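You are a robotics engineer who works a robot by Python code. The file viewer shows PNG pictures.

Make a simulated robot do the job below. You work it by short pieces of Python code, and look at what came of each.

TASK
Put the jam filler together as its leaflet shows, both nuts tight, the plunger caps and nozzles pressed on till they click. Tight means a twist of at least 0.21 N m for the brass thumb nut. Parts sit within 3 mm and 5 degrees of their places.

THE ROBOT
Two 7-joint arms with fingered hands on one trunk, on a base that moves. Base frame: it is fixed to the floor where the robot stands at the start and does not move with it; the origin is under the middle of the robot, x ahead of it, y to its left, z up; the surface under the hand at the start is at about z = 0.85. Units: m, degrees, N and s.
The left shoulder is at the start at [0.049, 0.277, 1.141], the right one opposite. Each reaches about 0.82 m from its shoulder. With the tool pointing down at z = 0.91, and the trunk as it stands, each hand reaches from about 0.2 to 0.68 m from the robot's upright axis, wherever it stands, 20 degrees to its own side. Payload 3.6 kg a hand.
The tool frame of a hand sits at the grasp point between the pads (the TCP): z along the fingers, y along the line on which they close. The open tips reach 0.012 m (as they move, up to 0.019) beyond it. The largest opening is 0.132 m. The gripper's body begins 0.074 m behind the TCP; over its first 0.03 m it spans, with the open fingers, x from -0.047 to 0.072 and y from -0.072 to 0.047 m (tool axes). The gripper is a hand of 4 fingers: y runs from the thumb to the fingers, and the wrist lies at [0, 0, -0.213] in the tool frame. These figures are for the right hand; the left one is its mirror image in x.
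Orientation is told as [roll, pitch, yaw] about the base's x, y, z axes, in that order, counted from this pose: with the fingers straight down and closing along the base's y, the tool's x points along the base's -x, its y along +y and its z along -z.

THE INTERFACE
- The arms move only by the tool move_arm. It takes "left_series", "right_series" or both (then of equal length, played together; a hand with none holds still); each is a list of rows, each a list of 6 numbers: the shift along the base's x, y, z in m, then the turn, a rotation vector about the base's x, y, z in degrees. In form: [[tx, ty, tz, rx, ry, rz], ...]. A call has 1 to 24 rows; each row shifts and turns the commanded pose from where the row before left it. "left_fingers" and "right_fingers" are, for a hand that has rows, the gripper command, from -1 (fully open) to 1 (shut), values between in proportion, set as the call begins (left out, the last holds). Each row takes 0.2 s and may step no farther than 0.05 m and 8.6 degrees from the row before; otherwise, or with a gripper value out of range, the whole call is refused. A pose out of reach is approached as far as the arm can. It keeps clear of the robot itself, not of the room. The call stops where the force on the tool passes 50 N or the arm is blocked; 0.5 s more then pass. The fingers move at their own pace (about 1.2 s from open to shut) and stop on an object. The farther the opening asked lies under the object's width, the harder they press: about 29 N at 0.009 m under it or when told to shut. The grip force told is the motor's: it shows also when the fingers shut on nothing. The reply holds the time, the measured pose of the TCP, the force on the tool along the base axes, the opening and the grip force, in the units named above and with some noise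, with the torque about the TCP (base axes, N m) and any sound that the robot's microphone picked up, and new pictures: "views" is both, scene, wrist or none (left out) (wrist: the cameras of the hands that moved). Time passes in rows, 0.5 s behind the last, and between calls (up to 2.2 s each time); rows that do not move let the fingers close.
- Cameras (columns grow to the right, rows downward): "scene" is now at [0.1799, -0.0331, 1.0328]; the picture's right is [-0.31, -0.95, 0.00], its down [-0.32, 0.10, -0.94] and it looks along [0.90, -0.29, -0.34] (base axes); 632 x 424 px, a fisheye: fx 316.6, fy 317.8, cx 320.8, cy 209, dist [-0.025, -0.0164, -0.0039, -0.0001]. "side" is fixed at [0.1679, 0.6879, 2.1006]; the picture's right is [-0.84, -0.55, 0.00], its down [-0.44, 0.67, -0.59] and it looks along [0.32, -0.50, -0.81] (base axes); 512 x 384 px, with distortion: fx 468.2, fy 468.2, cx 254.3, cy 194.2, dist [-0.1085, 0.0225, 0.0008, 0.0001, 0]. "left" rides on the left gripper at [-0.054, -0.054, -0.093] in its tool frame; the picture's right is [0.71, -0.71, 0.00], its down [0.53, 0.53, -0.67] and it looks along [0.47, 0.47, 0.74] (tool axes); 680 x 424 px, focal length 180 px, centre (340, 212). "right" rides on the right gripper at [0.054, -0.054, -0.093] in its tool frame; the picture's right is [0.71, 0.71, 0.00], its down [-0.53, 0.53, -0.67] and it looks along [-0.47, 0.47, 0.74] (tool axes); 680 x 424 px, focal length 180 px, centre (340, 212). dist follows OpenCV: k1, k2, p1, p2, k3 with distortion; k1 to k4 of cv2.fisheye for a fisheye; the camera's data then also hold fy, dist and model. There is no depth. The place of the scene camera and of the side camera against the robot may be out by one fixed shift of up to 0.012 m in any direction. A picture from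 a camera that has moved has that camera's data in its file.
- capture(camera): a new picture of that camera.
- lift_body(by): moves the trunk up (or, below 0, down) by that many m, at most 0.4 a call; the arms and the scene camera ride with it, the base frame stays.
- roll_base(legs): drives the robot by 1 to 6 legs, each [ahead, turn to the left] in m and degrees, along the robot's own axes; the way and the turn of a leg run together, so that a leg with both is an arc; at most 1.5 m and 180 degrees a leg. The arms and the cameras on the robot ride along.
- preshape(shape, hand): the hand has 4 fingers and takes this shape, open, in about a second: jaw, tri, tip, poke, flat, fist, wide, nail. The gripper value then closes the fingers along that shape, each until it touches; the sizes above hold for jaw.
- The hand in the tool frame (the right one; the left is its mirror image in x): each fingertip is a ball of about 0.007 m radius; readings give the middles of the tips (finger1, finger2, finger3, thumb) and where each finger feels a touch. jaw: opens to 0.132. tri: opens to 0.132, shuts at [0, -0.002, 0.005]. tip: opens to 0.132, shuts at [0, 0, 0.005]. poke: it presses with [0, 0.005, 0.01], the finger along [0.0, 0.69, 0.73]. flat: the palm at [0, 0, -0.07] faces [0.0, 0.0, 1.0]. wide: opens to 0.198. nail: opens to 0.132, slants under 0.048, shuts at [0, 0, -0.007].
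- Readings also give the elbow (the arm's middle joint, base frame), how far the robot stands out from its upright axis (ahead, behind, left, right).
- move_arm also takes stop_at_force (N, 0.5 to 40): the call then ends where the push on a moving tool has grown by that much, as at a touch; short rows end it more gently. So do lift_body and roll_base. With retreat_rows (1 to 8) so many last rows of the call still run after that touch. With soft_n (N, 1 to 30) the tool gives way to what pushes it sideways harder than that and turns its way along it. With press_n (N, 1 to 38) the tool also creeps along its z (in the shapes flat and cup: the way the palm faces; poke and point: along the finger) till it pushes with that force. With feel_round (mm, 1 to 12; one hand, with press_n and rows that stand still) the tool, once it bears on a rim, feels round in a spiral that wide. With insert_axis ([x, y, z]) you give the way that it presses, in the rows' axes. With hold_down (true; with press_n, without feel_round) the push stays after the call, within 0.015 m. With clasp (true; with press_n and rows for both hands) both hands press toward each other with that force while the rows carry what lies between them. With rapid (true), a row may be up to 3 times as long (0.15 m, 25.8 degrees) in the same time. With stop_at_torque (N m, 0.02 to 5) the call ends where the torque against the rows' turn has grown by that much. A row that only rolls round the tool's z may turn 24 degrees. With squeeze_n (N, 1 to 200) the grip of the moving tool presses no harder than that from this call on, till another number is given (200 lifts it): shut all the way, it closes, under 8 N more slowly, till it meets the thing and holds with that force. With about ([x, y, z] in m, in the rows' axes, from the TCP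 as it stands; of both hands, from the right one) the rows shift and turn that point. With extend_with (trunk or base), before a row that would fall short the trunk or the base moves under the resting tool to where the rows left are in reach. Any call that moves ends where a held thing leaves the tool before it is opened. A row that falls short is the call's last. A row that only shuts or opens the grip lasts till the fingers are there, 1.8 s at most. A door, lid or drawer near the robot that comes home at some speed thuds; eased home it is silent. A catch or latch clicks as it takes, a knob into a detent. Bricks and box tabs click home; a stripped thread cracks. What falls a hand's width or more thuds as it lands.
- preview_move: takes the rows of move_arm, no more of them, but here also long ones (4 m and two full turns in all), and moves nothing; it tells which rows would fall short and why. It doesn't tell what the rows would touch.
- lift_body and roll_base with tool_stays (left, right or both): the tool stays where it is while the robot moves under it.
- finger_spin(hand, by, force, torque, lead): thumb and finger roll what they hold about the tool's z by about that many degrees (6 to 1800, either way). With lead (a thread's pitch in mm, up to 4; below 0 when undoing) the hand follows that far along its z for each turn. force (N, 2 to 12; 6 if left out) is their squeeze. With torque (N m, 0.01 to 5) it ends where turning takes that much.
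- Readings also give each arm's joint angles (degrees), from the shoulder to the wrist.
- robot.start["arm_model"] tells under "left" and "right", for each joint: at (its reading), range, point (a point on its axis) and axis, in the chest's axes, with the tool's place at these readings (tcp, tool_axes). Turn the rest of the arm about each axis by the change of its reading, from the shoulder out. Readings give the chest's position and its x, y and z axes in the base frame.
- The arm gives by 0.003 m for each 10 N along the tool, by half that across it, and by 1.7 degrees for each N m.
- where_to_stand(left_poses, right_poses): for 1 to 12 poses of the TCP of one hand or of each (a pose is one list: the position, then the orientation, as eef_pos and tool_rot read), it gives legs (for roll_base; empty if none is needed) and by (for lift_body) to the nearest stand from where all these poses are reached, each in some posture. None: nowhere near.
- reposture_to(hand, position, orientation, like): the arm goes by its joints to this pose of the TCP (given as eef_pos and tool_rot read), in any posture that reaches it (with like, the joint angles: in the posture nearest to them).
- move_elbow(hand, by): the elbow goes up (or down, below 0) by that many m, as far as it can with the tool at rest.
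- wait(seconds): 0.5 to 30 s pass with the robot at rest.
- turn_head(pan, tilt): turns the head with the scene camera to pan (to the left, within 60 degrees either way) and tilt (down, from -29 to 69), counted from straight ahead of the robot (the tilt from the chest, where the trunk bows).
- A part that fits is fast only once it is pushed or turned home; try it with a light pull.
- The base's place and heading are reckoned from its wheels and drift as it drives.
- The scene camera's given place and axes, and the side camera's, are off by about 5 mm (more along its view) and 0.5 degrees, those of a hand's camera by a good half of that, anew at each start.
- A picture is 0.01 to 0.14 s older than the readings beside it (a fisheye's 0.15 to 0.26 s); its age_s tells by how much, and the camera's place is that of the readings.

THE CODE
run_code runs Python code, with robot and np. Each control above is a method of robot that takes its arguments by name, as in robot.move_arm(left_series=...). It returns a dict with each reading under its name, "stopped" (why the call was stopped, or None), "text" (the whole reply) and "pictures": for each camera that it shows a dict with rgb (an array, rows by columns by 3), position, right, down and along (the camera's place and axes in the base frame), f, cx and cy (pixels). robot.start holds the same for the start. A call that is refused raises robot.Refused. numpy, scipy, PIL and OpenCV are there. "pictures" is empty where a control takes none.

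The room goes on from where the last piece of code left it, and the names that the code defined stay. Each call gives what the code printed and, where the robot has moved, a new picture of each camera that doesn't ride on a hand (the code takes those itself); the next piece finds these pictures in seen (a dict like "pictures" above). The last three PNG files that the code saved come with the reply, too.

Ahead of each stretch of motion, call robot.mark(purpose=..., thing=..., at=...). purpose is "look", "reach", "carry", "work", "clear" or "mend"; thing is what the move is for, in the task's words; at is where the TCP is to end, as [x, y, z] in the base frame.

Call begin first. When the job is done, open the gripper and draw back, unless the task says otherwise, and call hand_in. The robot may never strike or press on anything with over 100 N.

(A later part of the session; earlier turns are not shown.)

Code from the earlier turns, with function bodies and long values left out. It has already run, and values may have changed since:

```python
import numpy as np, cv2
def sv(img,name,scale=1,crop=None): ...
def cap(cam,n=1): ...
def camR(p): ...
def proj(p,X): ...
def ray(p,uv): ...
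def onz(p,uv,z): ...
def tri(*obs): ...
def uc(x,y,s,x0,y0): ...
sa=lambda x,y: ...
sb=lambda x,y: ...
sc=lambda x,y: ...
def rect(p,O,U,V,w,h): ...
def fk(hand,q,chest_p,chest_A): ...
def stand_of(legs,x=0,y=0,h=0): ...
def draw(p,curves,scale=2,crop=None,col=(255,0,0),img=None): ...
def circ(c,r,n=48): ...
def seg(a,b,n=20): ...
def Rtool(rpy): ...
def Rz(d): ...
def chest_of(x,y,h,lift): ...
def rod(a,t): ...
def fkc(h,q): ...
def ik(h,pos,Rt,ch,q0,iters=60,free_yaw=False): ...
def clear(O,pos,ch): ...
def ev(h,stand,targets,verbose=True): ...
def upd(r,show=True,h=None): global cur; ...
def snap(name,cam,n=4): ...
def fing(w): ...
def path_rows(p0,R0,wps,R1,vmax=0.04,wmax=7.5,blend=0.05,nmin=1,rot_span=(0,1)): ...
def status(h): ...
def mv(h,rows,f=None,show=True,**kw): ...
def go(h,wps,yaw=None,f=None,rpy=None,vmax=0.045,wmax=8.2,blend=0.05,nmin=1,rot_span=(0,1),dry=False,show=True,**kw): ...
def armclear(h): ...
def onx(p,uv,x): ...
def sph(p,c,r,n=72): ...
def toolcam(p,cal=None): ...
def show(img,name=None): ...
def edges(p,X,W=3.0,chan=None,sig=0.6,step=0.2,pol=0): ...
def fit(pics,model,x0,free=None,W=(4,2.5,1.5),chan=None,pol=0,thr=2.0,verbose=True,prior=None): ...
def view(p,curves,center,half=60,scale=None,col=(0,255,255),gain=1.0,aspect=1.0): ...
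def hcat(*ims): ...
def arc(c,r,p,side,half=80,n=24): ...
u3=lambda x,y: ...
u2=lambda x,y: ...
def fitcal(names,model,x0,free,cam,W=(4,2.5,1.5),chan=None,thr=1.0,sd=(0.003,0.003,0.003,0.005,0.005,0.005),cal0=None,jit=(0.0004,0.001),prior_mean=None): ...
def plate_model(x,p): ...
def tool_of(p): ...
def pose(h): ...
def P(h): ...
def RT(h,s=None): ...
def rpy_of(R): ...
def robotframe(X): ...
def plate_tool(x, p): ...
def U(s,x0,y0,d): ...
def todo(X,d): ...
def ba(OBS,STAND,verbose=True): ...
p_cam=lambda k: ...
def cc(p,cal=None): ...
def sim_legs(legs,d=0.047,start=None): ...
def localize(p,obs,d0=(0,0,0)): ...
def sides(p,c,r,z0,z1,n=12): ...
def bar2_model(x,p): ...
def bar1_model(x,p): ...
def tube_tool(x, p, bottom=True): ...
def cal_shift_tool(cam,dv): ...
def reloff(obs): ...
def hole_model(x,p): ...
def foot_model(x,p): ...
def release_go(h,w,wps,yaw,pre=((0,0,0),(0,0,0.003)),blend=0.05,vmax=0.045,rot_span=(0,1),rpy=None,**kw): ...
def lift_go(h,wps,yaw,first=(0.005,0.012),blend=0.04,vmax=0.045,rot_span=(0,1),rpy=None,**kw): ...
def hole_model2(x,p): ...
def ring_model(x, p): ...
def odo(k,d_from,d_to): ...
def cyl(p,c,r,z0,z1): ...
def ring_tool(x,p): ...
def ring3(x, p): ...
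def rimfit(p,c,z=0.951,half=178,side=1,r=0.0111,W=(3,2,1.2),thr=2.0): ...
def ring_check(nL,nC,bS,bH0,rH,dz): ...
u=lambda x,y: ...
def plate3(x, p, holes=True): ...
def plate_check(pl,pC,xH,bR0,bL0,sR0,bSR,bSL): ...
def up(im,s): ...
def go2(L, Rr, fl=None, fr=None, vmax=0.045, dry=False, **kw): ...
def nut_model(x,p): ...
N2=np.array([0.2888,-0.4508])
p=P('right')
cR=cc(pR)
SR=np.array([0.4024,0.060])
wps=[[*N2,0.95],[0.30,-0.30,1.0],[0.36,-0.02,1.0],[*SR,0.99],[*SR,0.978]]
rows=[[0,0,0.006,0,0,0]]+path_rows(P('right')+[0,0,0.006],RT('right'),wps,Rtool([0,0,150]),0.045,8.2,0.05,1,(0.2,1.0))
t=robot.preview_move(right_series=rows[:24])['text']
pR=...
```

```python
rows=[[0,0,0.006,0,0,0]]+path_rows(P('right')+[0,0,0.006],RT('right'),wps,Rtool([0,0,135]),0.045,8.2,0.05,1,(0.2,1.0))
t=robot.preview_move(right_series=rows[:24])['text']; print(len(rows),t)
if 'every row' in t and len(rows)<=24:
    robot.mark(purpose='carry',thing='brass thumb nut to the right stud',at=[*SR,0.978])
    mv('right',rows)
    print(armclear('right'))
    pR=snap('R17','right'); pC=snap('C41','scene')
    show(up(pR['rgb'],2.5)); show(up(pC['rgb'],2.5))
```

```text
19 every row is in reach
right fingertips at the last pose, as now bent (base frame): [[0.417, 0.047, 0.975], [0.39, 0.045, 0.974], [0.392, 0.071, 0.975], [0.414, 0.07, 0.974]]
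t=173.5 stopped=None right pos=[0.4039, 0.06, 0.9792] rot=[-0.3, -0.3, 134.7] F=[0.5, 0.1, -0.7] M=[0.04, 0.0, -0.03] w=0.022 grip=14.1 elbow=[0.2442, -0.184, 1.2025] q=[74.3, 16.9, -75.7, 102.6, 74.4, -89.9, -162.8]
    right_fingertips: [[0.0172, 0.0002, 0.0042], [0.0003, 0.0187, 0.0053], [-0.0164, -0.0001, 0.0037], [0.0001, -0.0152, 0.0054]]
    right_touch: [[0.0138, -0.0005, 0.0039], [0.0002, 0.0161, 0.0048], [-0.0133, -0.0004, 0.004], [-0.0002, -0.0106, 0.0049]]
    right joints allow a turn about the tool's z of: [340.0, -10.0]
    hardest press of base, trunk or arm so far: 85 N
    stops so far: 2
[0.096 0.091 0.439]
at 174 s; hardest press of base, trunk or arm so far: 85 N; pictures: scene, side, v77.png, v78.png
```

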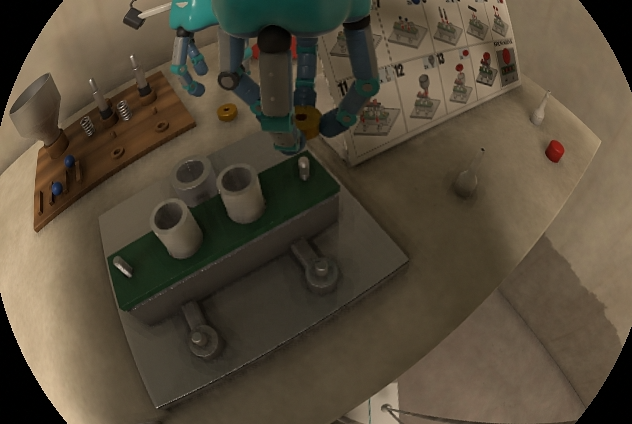

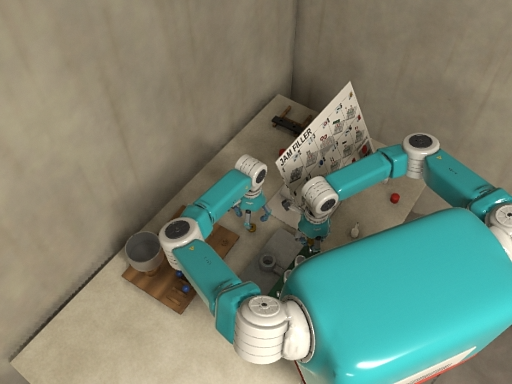

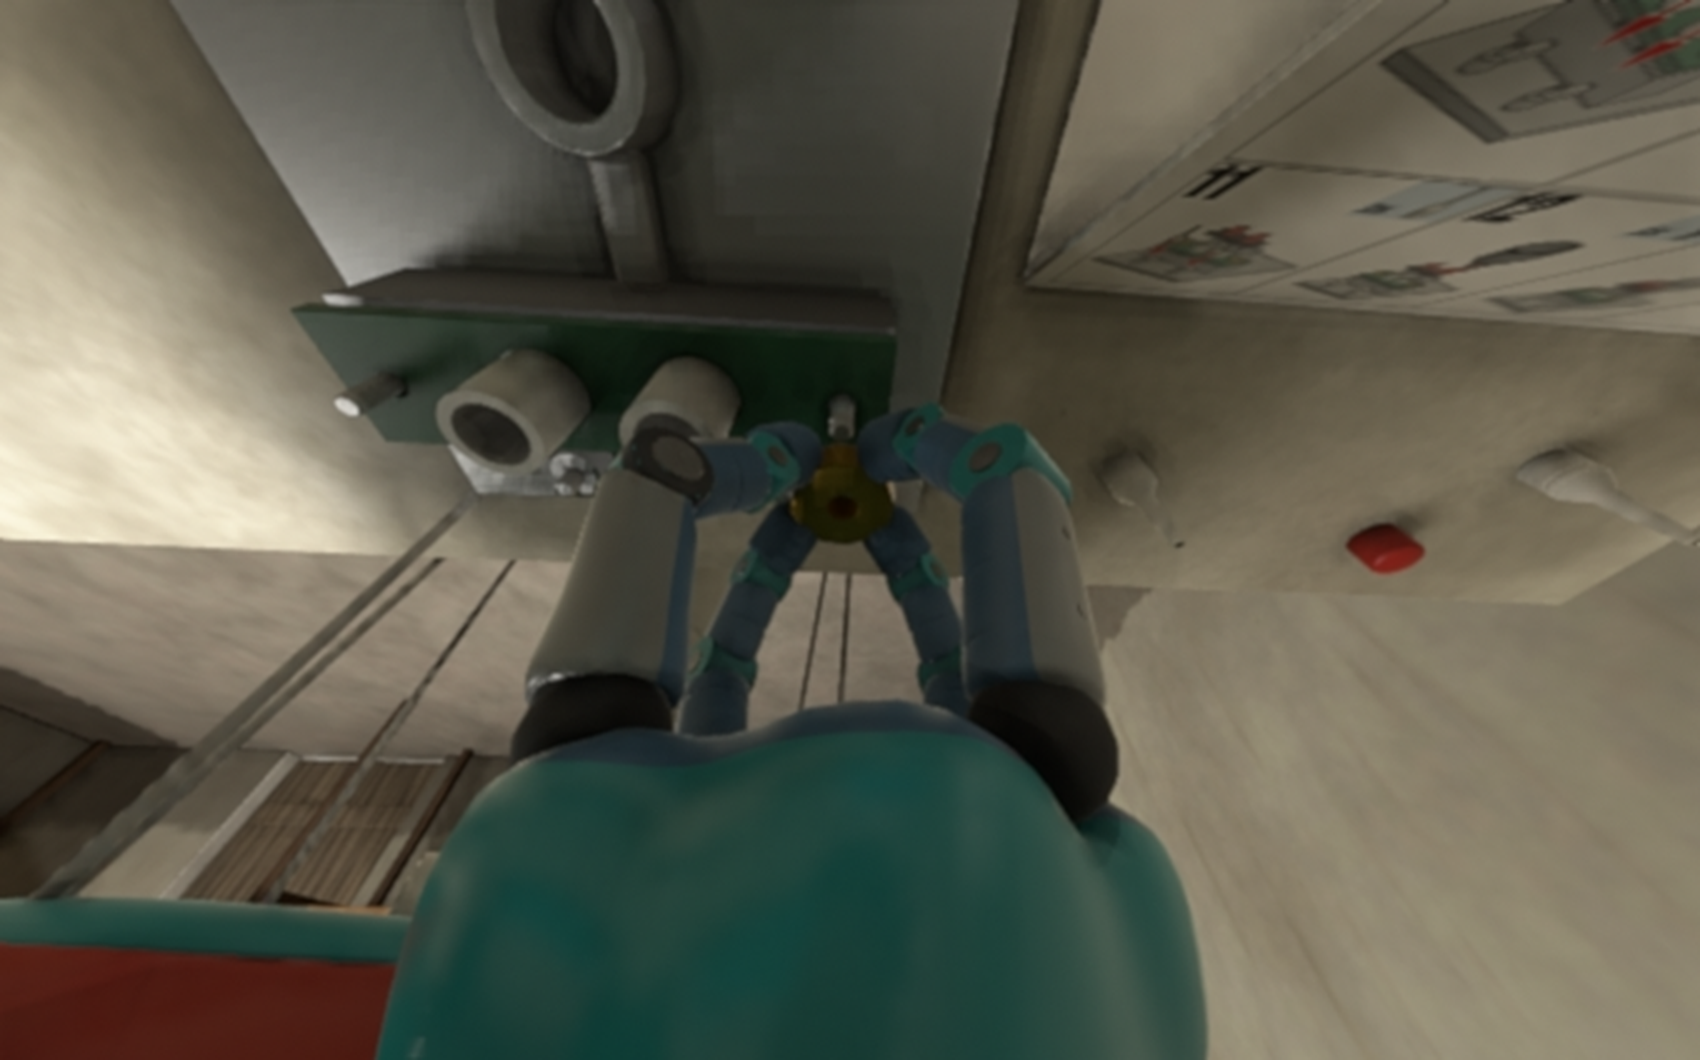

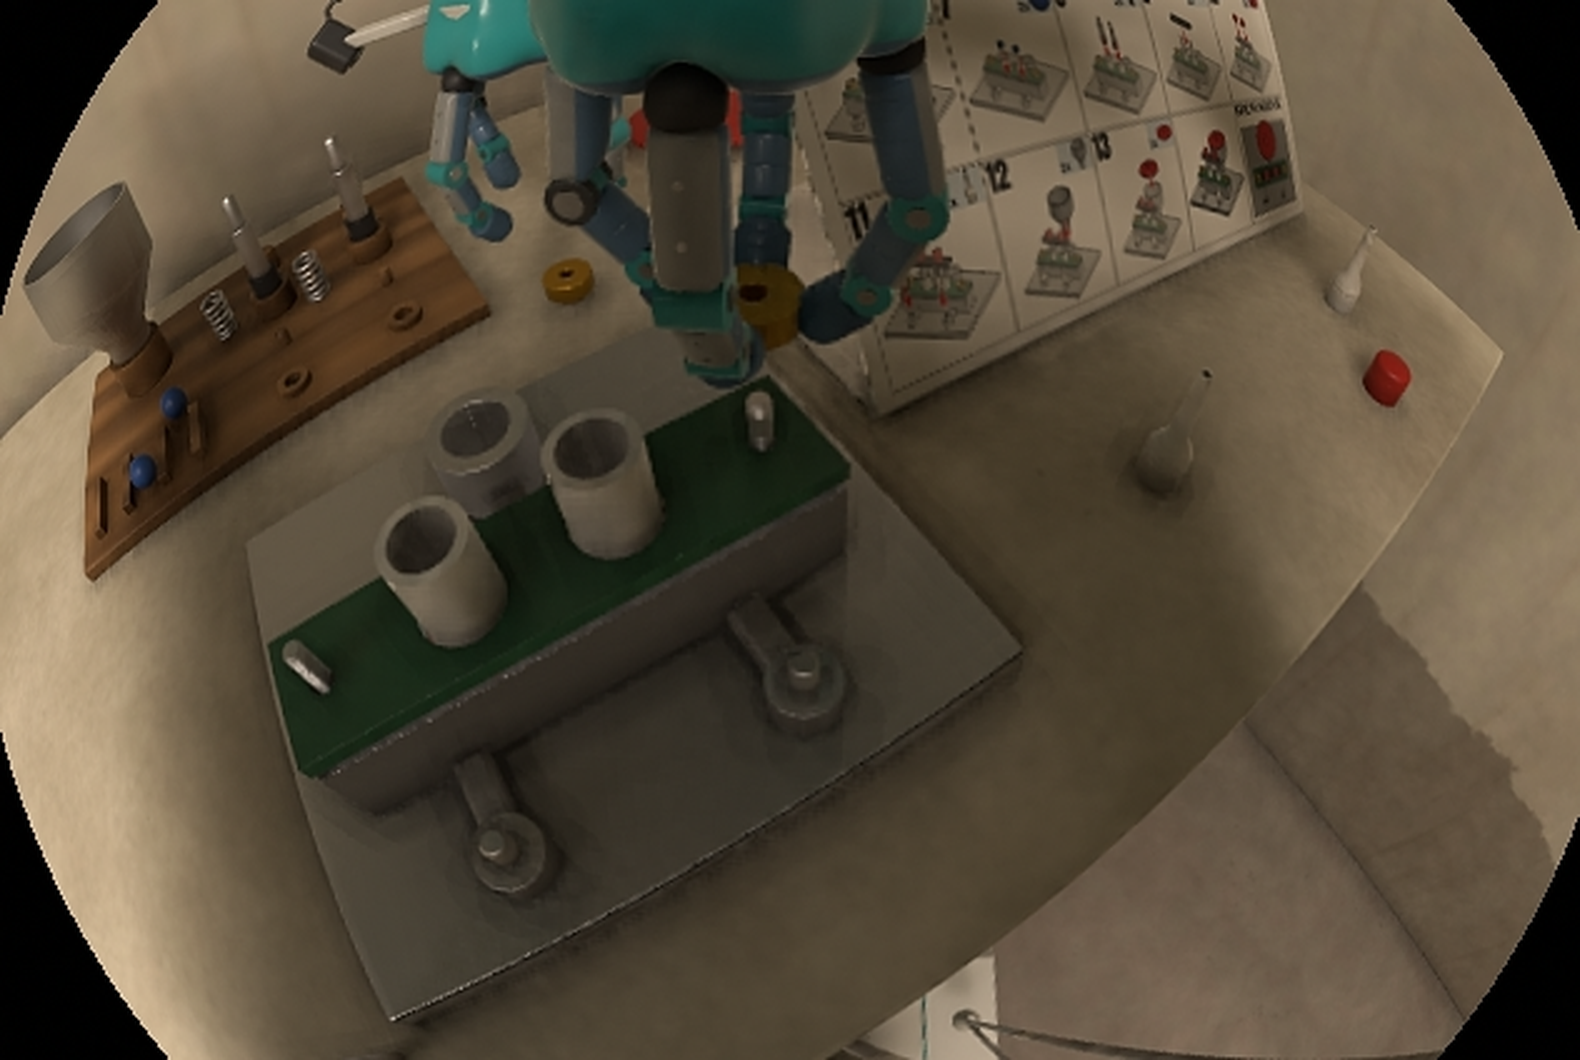

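```python
cR=cc(pR); cC=cc(pC)
p=P('right'); print(p, rpy_of(RT('right')))
a=view(cR,[],[*SR,0.955],half=42,scale=10,gain=2.0); b=view(cC,[],[SR[0]-0.01,SR[1]-0.012,0.965],half=60,scale=8,gain=2.0)
show(hcat(a,b))
```

```text
[0.4045 0.0599 0.9773] [ -0.2338  -0.1862 134.9263]
view origin 292 142 scale 10
view origin 262 75 scale 8
at 174 s; hardest press of base, trunk or arm so far: 85 N; pictures: v79.png
```

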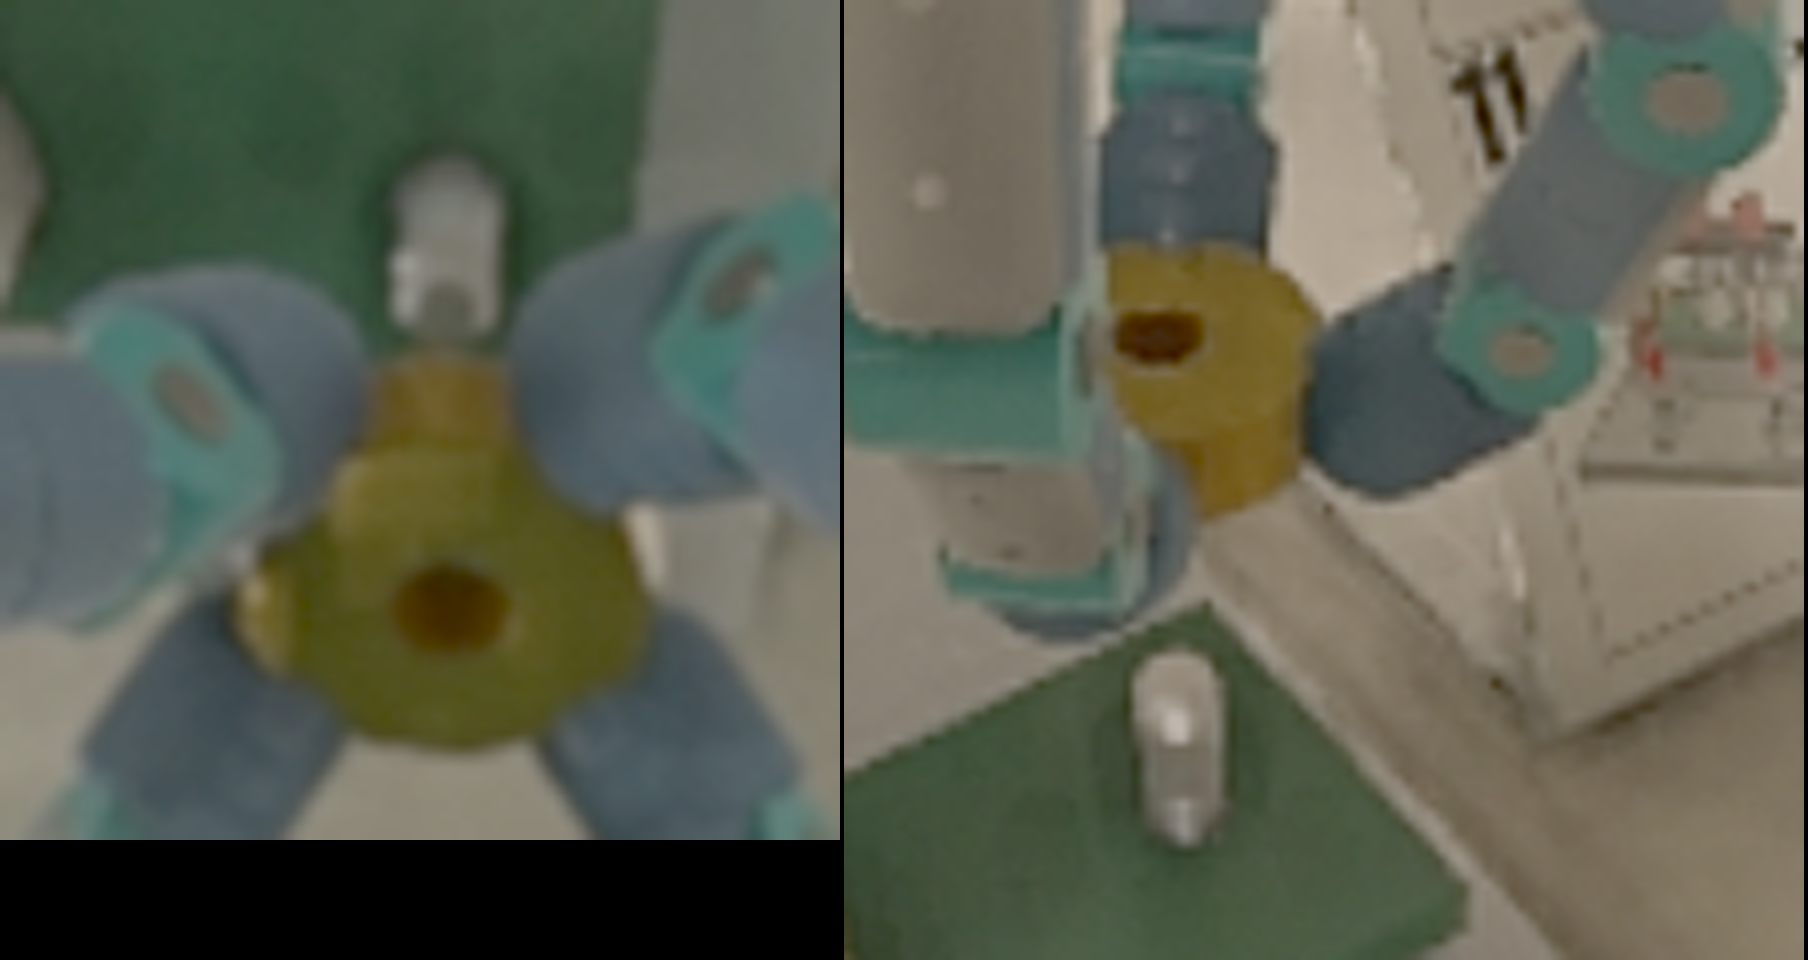

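```python
hn=uc(452,609,10,292,142); hs=uc(448,312,10,292,142); sn=uc(316,337,8,262,75); ss=uc(333,678,8,262,75)
Nn=tri((cR,hn),(cC,sn)); Ss=tri((cR,hs),(cC,ss)); print(Nn,Ss, Nn[0]-Ss[0])
# own reckoning at given heights
for zn,zs in ((Nn[0][2],Ss[0][2]),(0.9775,0.939)):
    print('hand',onz(cR,hn,zn),onz(cR,hs,zs),'scene',onz(cC,sn,zn),onz(cC,ss,zs))
    reloff([(cR,onz(cR,hs,zs),onz(cR,hn,zn)),(cC,onz(cC,ss,zs),onz(cC,sn,zn))])
T=toolcam(pR); print('nut in tool', onz(T,hn,0.0), onz(T,hn,0.001))
# finger profile: plane through the nut's axis along tool y, offset toward camera by half finger width
R_=RT('right'); ex=R_[:,0]; ey=R_[:,1]; O=Nn[0]
def onplane(pic,uv,O,n):
    d=ray(pic,uv); d=np.array(d).ravel(); c=np.array(pic['position']); t=((O-c)@n)/(d@n); return c+t*d
sg=np.sign((np.array(cC['position'])-O)@ex)
for nm,uv,off in (('DIP',(677,352),0.007),('DIPout',(755,352),0.007),('PIP',(842,101),0.008),('PIPout',(938,101),0.008),('tipin',(462,420),0.0),('tipbot',(545,497),0.0),('low',(690,425),0.0),('mid',(775,300),0.0),('mid2',(860,175),0.0)):
    X=onplane(cC,uc(*uv,8,262,75),O+sg*ex*off,ex); print(nm, round((X-O)@ey,4), round(X[2]-O[2],4))
```

```text
(array([0.4042, 0.0579, 0.9793]), [0.0004, 0.0004]) (array([0.4035, 0.0591, 0.9387]), [0.0001, 0.0001]) [ 0.0008 -0.0012  0.0406]
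hand [0.4044 0.0582 0.9793] [0.4035 0.0592 0.9387] scene [0.4042 0.0575 0.9793] [0.4035 0.0591 0.9387]
held - target [ 0.0008 -0.0012  0.0406] res [0.00031, 0.00032]
hand [0.403  0.0582 0.9775] [0.4037 0.0591 0.939 ] scene [0.4062 0.0563 0.9775] [0.4032 0.0592 0.939 ]
held - target [ 0.0008 -0.0012  0.0405] res [0.00031, 0.00032]
nut in tool [-0.0001  0.0024  0.    ] [-0.0006  0.0029  0.001 ]
DIP 0.0313 0.0073
DIPout 0.0375 0.008
PIP 0.0424 0.0334
PIPout 0.0493 0.0343
tipin 0.0127 -0.0079
tipbot 0.02 -0.0161
low 0.0324 -0.0062
mid 0.0387 0.0081
mid2 0.0444 0.0214
at 174 s; hardest press of base, trunk or arm so far: 85 N; pictures: none, as the robot has not moved
```

```python
robot.mark(purpose='carry',thing='brass thumb nut onto the right stud',at=[0.4035,0.061,0.945])
mv('right',[[-0.0008,0.0012,-0.012,0,0,0],[0,0,-0.008,0,0,0]],show=False)
print(P('right'))
mv('right',[[0,0,-0.003]]*9,stop_at_force=4)
print(P('right'))
pR=snap('R18','right'); pC=snap('C42','scene'); cR=cc(pR); cC=cc(pC)
show(hcat(view(cR,[],[*SR,0.94],half=60,scale=7,gain=2.0),view(cC,[],[SR[0],SR[1],0.95],half=65,scale=7,gain=2.0)))
```

```text
[0.4028 0.0605 0.9593]
t=177.6 stopped=stopped in row 9 (right hand): the force on the tool changed by as much as was asked; the commanded pose now lies on the row's line, as far along as the tool got right pos=[0.4034, 0.0607, 0.9389] rot=[-0.2, -0.3, 134.7] F=[-0.1, 0.4, 0.9] M=[-0.05, 0.01, 0.04] w=0.0222 grip=13.7 elbow=[0.2378, -0.1783, 1.1798] q=[71.1, 15.5, -79.5, 99.7, 70.3, -86.4, -164.0]
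    right_fingertips: [[0.0172, 0.0002, 0.0042], [0.0003, 0.0187, 0.0053], [-0.0164, -0.0001, 0.0037], [0.0001, -0.0152, 0.0054]]
    right_touch: [[0.0139, 0.0005, 0.0037], [0.0002, 0.0161, 0.0049], [-0.0131, -0.0005, 0.0045], [-0.0004, -0.01, 0.0052]]
    right joints allow a turn about the tool's z of: [350.0, -10.0]
    hardest press of base, trunk or arm so far: 85 N
    stops so far: 2
    stopped in row 9 (right hand): the force on the tool changed by as much as was asked; the commanded pose now lies on the row's line, as far along as the tool got
[0.4035 0.0608 0.9387]
view origin 275 143 scale 7
view origin 236 84 scale 7
at 178 s; hardest press of base, trunk or arm so far: 85 N; pictures: scene, side, v80.png
```

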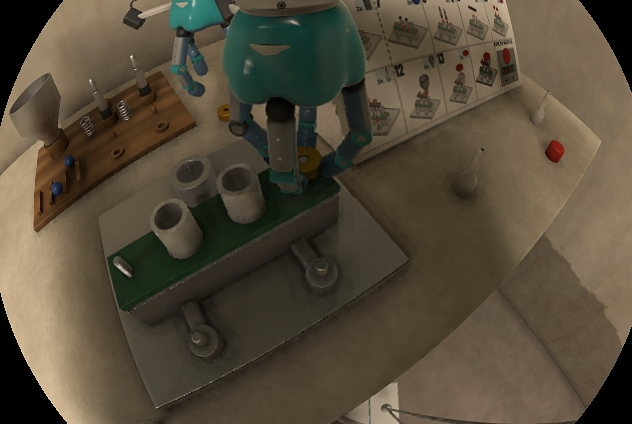

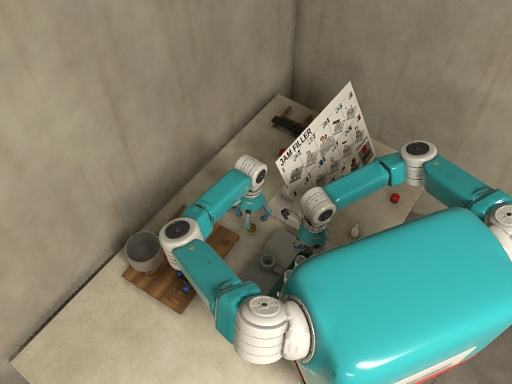

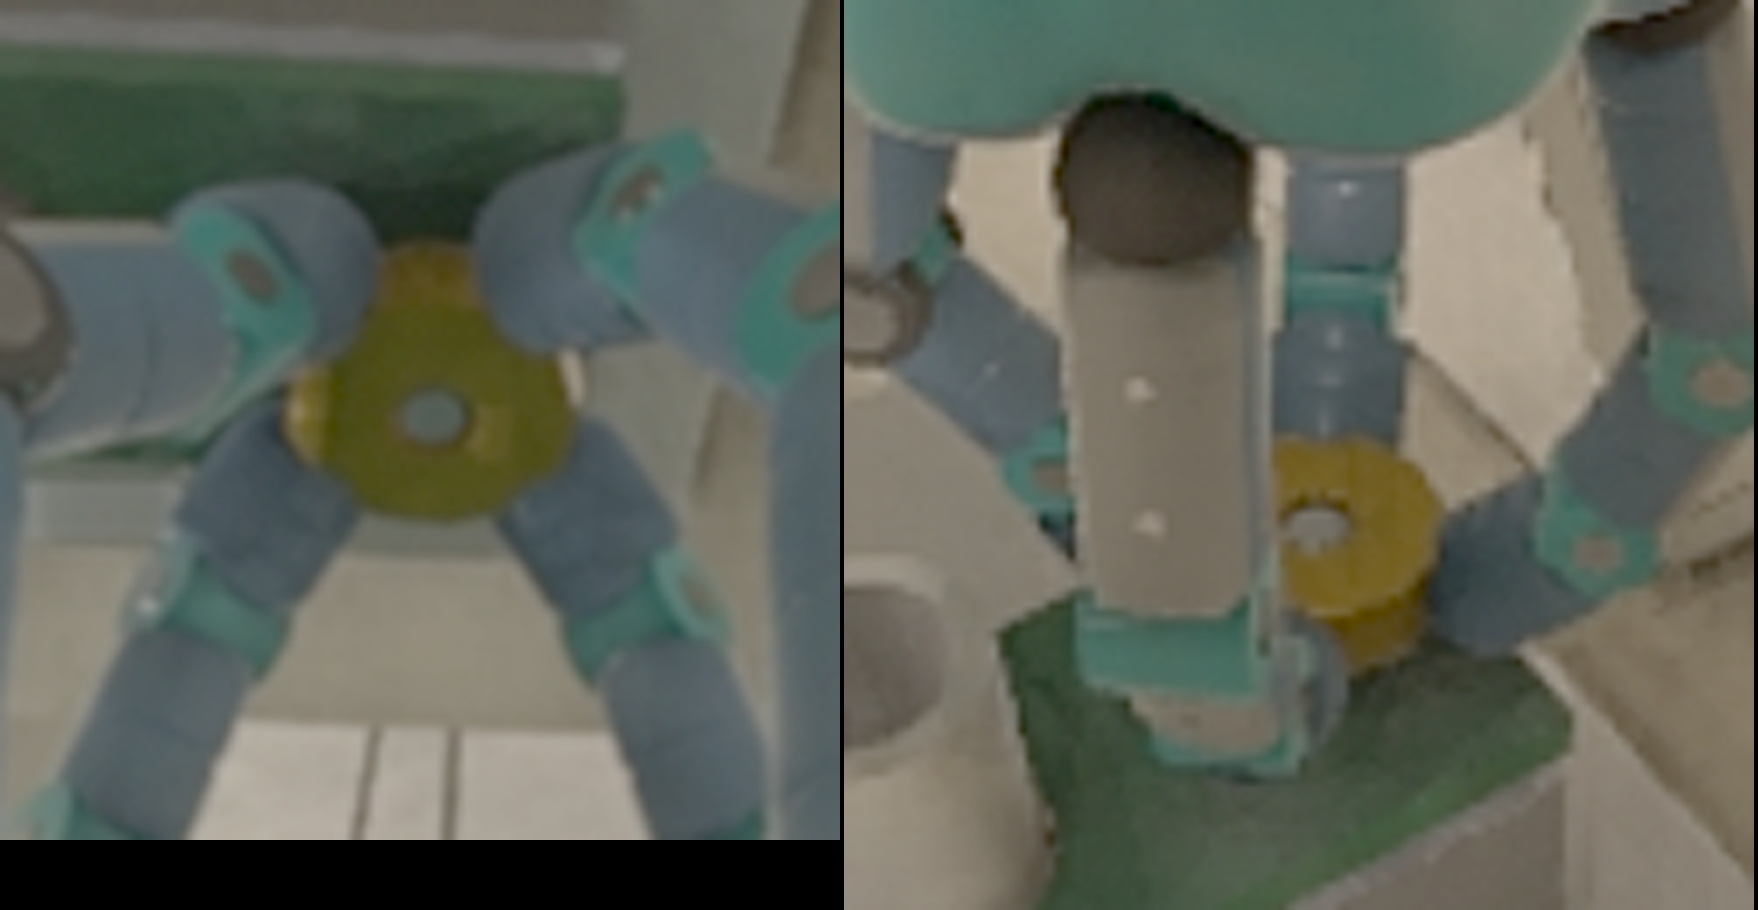

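```python
SR=np.array([0.403,0.059])
robot.mark(purpose='clear',thing='brass thumb nut on the right stud',at=[*SR,0.978])
p=P('right')
rows=[[0,0,0,0,0,0],[0,0,0.002,0,0,0],[0,0,0.012,0,0,0],[SR[0]-p[0],SR[1]-p[1],0.014,0,0,-4],[0,0,0.008,0,0,-8]]+[[0,0,0.0005,0,0,-8.4]]*8
mv('right',rows,f=fing(0.04))
robot.mark(purpose='reach',thing='brass thumb nut on the right stud',at=[*SR,0.939])
upd(robot.preshape(shape='tip',hand='right'),False); status('right')
pR=snap('R19','right'); pC=snap('C43','scene'); cR=cc(pR); cC=cc(pC)
print(P('right'),rpy_of(RT('right')))
show(up(pR['rgb'],2.5))
show(hcat(view(cR,[],[*SR,0.935],half=40,scale=11,gain=2.0),view(cC,[],[SR[0],SR[1],0.935],half=35,scale=12,gain=2.0)))
```

```text
t=181.3 stopped=None right pos=[0.4012, 0.0582, 0.9772] rot=[-0.2, 0.0, 55.5] F=[-0.5, 0.3, -0.3] M=[0.01, 0.02, -0.01] w=0.0401 grip=0.0 elbow=[0.2354, -0.1739, 1.1655] q=[67.5, 14.6, -69.6, 102.7, 68.2, -97.6, -85.7]
    right_fingertips: [[0.0267, 0.0002, 0.0045], [0.0003, 0.0272, 0.0052], [-0.027, 0.0011, 0.0061], [-0.0004, -0.0272, 0.0046]]
    right joints allow a turn about the tool's z of: [270.0, -90.0]
    hardest press of base, trunk or arm so far: 85 N
    stops so far: 2
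t=182.2 stopped=None right pos=[0.4015, 0.0586, 0.9775] rot=[-0.2, 0.2, 55.5] F=[-0.3, -0.2, 0.4] M=[0.02, 0.02, 0.0] w=0.1265 grip=0.2 elbow=[0.2318, -0.1738, 1.1652] q=[67.6, 14.5, -69.6, 102.6, 68.3, -97.6, -85.9]
    right_fingertips: [[0.0895, -0.0006, -0.0038], [-0.0004, 0.0712, 0.0059], [-0.0905, 0.0005, -0.004], [-0.0001, -0.0709, 0.0067]]
    hardest press of base, trunk or arm so far: 85 N
    stops so far: 2
[0.4016 0.0594 0.9773] [-0.3193  0.1891 55.6801]
view origin 293 129 scale 11
view origin 268 127 scale 12
at 182 s; hardest press of base, trunk or arm so far: 85 N; pictures: scene, side, v81.png, v82.png
```

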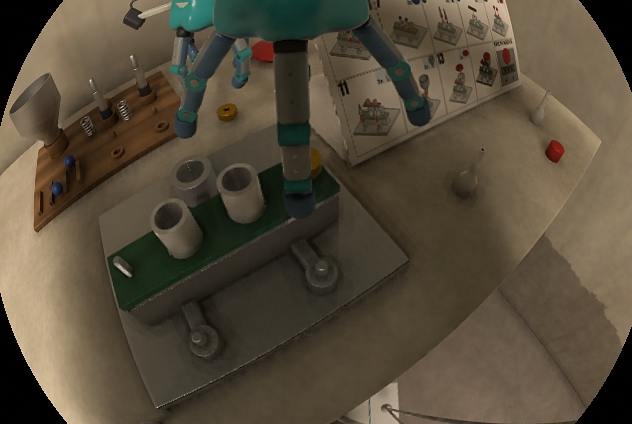

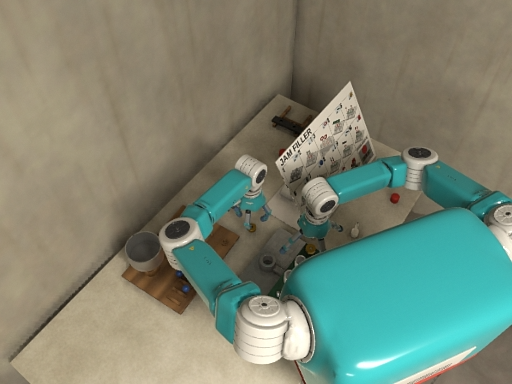

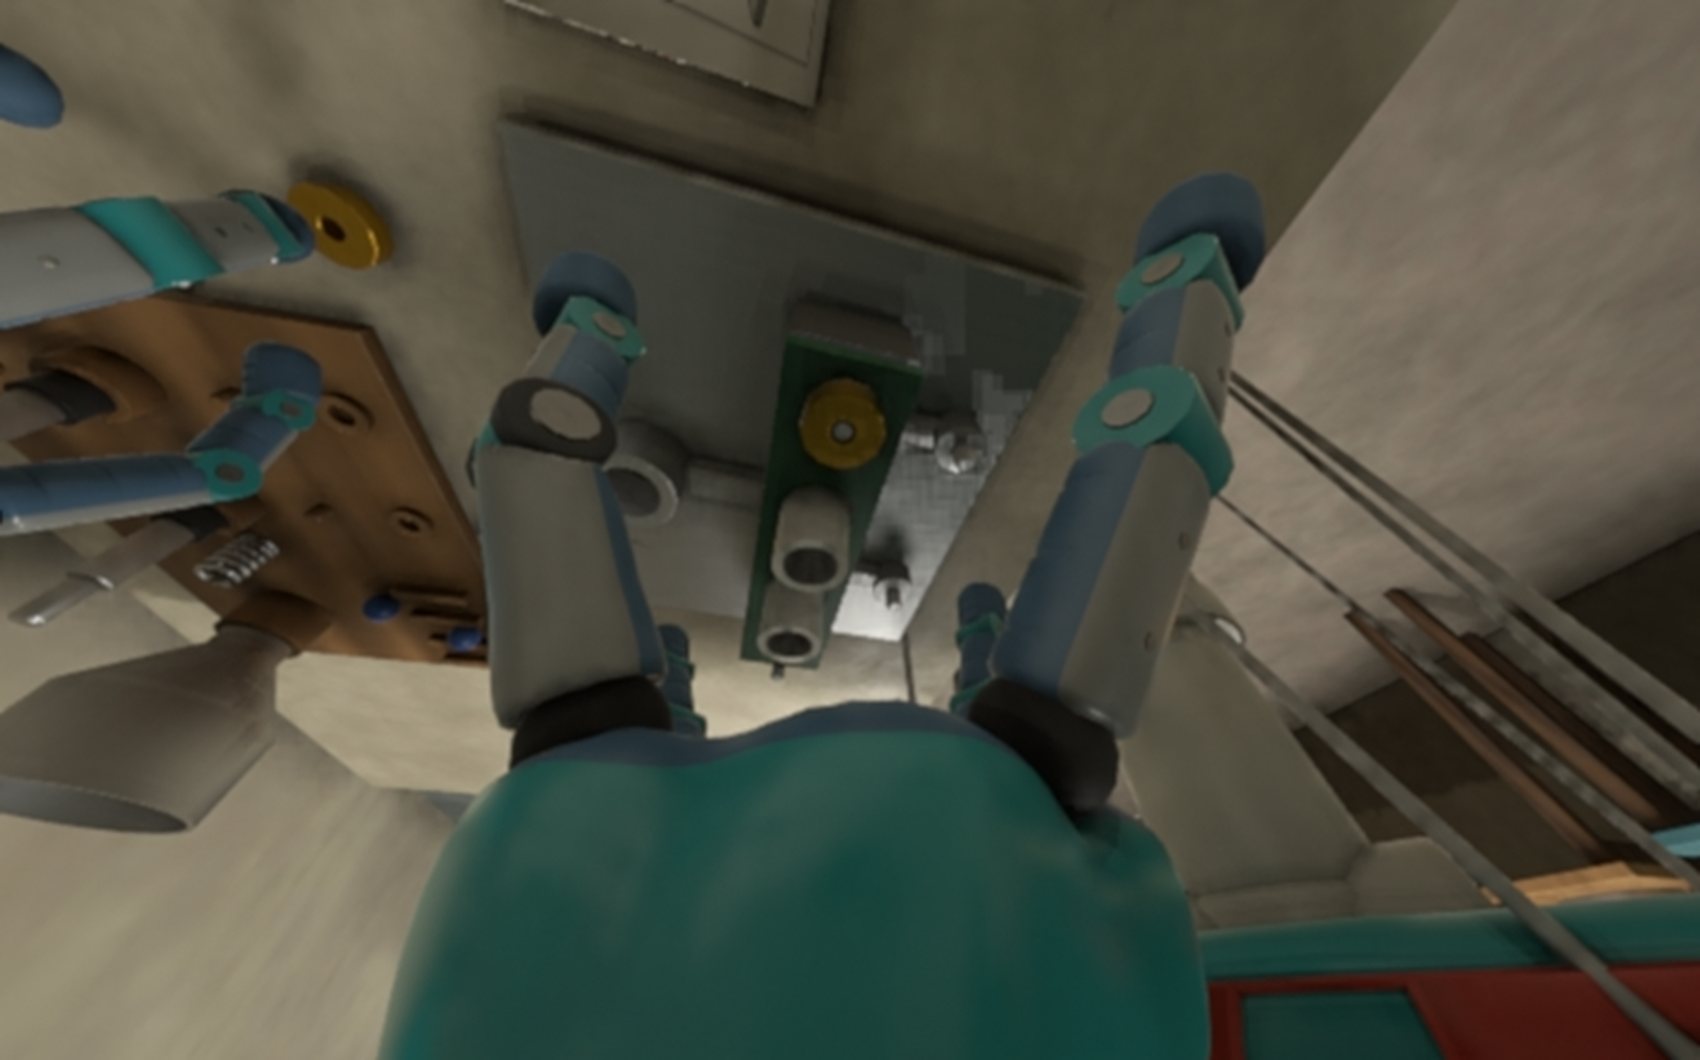

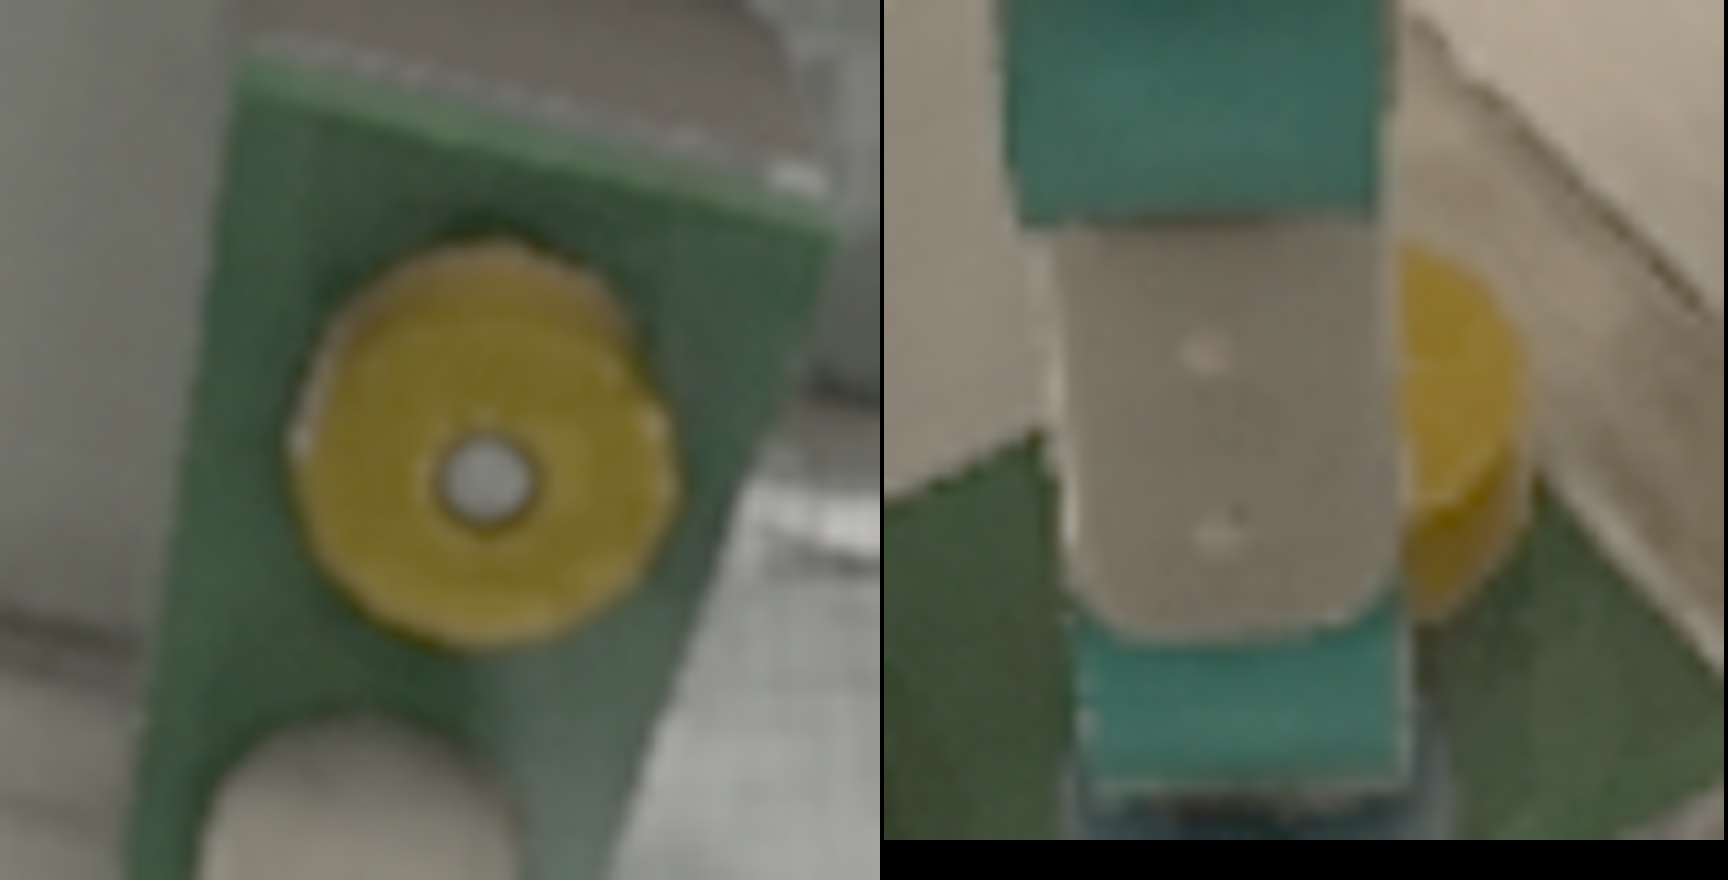

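```python
X=onz(cR,uc(487,482,11,293,129),0.9387); print(X, X-P('right'))
T=toolcam(pR); print('tool',onz(T,uc(487,482,11,293,129),P('right')[2]-0.9387))
d=X-P('right')
rows=[[d[0]/2,d[1]/2,-0.002,0,0,0],[d[0]/2,d[1]/2,-0.003,0,0,0],[0,0,-0.005,0,0,0],[0,0,-0.010,0,0,0],[0,0,-0.011,0,0,0],[0,0,-0.0072,0,0,0]]
mv('right',rows,f=fing(0.038))
pR=snap('R20','right'); pC=snap('C44','scene'); cR=cc(pR); cC=cc(pC)
print(P('right'))
T=toolcam(pR)
show(hcat(view(T,[circ([0,0,0],0.014),circ([0,0,0],0.004)],[0,0,0],half=55,scale=8,gain=2.0),view(cC,[],[SR[0],SR[1],0.945],half=70,scale=6,gain=2.0)))
```

```text
[0.4003 0.0596 0.9387] [-0.0013  0.0002 -0.0386]
tool [0.0005 0.0014 0.0386]
t=183.9 stopped=None right pos=[0.4003, 0.0593, 0.9396] rot=[-0.2, 0.1, 55.5] F=[-0.2, 0.1, 0.4] M=[0.0, -0.02, 0.0] w=0.0465 grip=3.9 elbow=[0.2257, -0.1697, 1.146] q=[63.9, 13.9, -72.6, 100.3, 64.0, -94.6, -87.7]
    right_fingertips: [[0.0974, 0.0005, -0.0103], [0.0002, 0.0278, 0.0047], [-0.0961, 0.0, -0.0093], [-0.0006, -0.033, 0.0056]]
    right joints allow a turn about the tool's z of: [270.0, -90.0]
    hardest press of base, trunk or arm so far: 85 N
    stops so far: 2
[0.4014 0.0597 0.9381]
view origin 279 145 scale 8
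view origin 232 83 scale 6
at 184 s; hardest press of base, trunk or arm so far: 85 N; pictures: scene, side, v83.png
```

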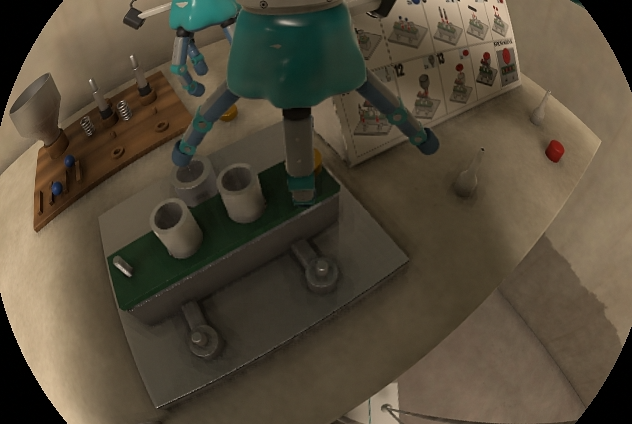

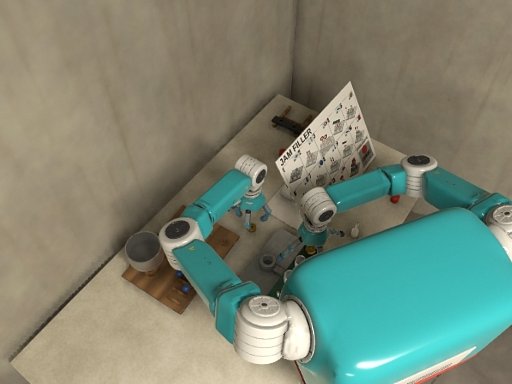

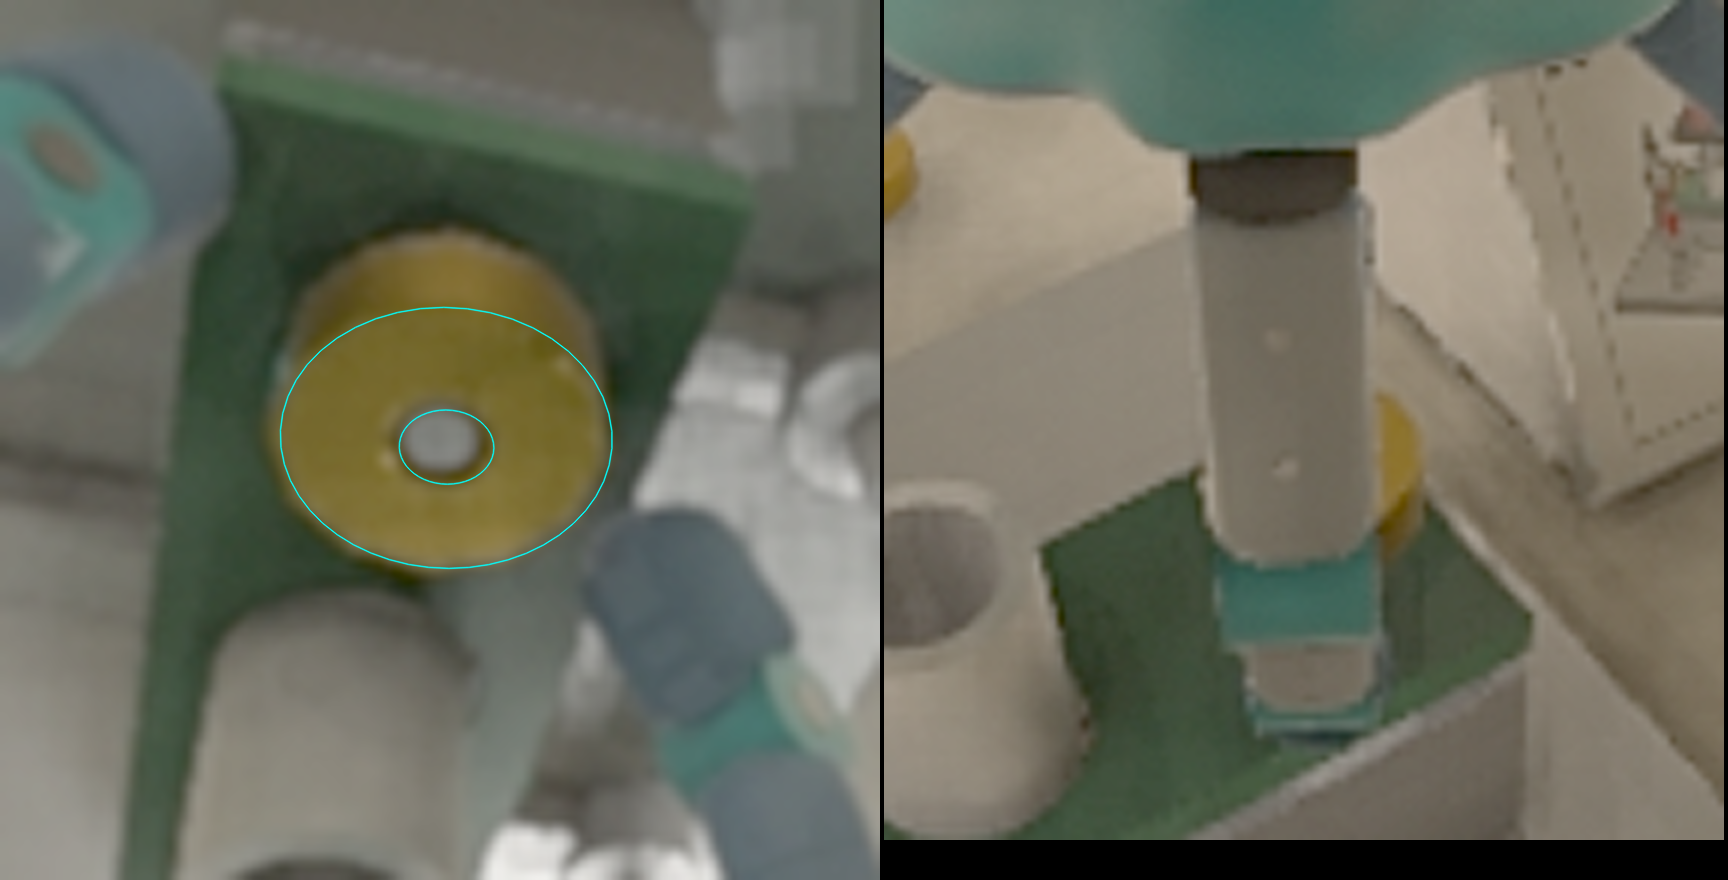

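```python
robot.mark(purpose='work',thing='screw the brass thumb nut down on the right stud',at=list(P('right')))
r=robot.finger_spin(hand='right',by=30,force=8,torque=0.1); upd(r,False); print(r['text'])
pR=snap('R21','right'); T=toolcam(pR)
show(view(T,[circ([0,0,0],0.014),circ([0,0,0],0.004)],[0,0,0],half=55,scale=8,gain=2.0))
```

```text
clock: 190.7
left_eef_pos: [0.6091, 0.0477, 0.9244]
left_tool_rot: [0.2, -0.3, 109.7]
left_ft_force: [0.3, -0.2, 0.0]
left_mean force: [0.24, 0.07, 0.18]
left_moment: [-0.01, -0.02, 0.03]
left_gripper_width: 0.0548
left_grip_force: 0.0
left_shape: jaw
left_fingertips: [[-0.0339, -0.0003, 0.0046], [-0.0001, 0.0339, 0.0046], [0.0338, -0.0001, 0.0054], [-0.0001, -0.034, 0.0044]]
left_joint angles: [64.6, 30.2, -67.8, 77.6, -108.7, 84.5, 114.1]
left_elbow: [0.6049, 0.3346, 1.1761]
right_eef_pos: [0.4005, 0.0589, 0.9397]
right_tool_rot: [0.0, 0.2, 25.8]
right_ft_force: [0.1, -0.2, 0.1]
right_mean force: [0.11, -0.1, -0.14]
right_moment: [-0.03, -0.03, -0.02]
right_gripper_width: 0.0385
right_grip_force: 0.0
right_shape: tip
right_fingertips: [[0.0954, 0.0002, -0.0091], [0.0001, 0.0251, 0.0049], [-0.0932, 0.0001, -0.0079], [-0.0002, -0.0246, 0.0046]]
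right_joint angles: [61.4, 13.0, -70.1, 100.0, 62.0, -97.2, -59.6]
right_elbow: [0.2195, -0.1667, 1.1322]
trunk travel left (down, up): [-0.547, 0.128]
robot x, y, heading: [0.1333, 0.242, -36.5]
stands out: [0.557, 0.26, 0.425, 0.354]
chest position: [0.1318, 0.2404, 1.2705]
chest axes: [[0.8025, -0.5966, -0.0053], [0.5966, 0.8026, 0.0], [0.0042, -0.0031, 1.0]]
head pan, tilt: [0.0, 54.9]
hardest press of base, trunk or arm so far: 85 N
stops so far: 2
fingers rolled: 30.0
strokes: 1
view origin 279 145 scale 8
at 191 s; hardest press of base, trunk or arm so far: 85 N; pictures: scene, side, v84.png
```

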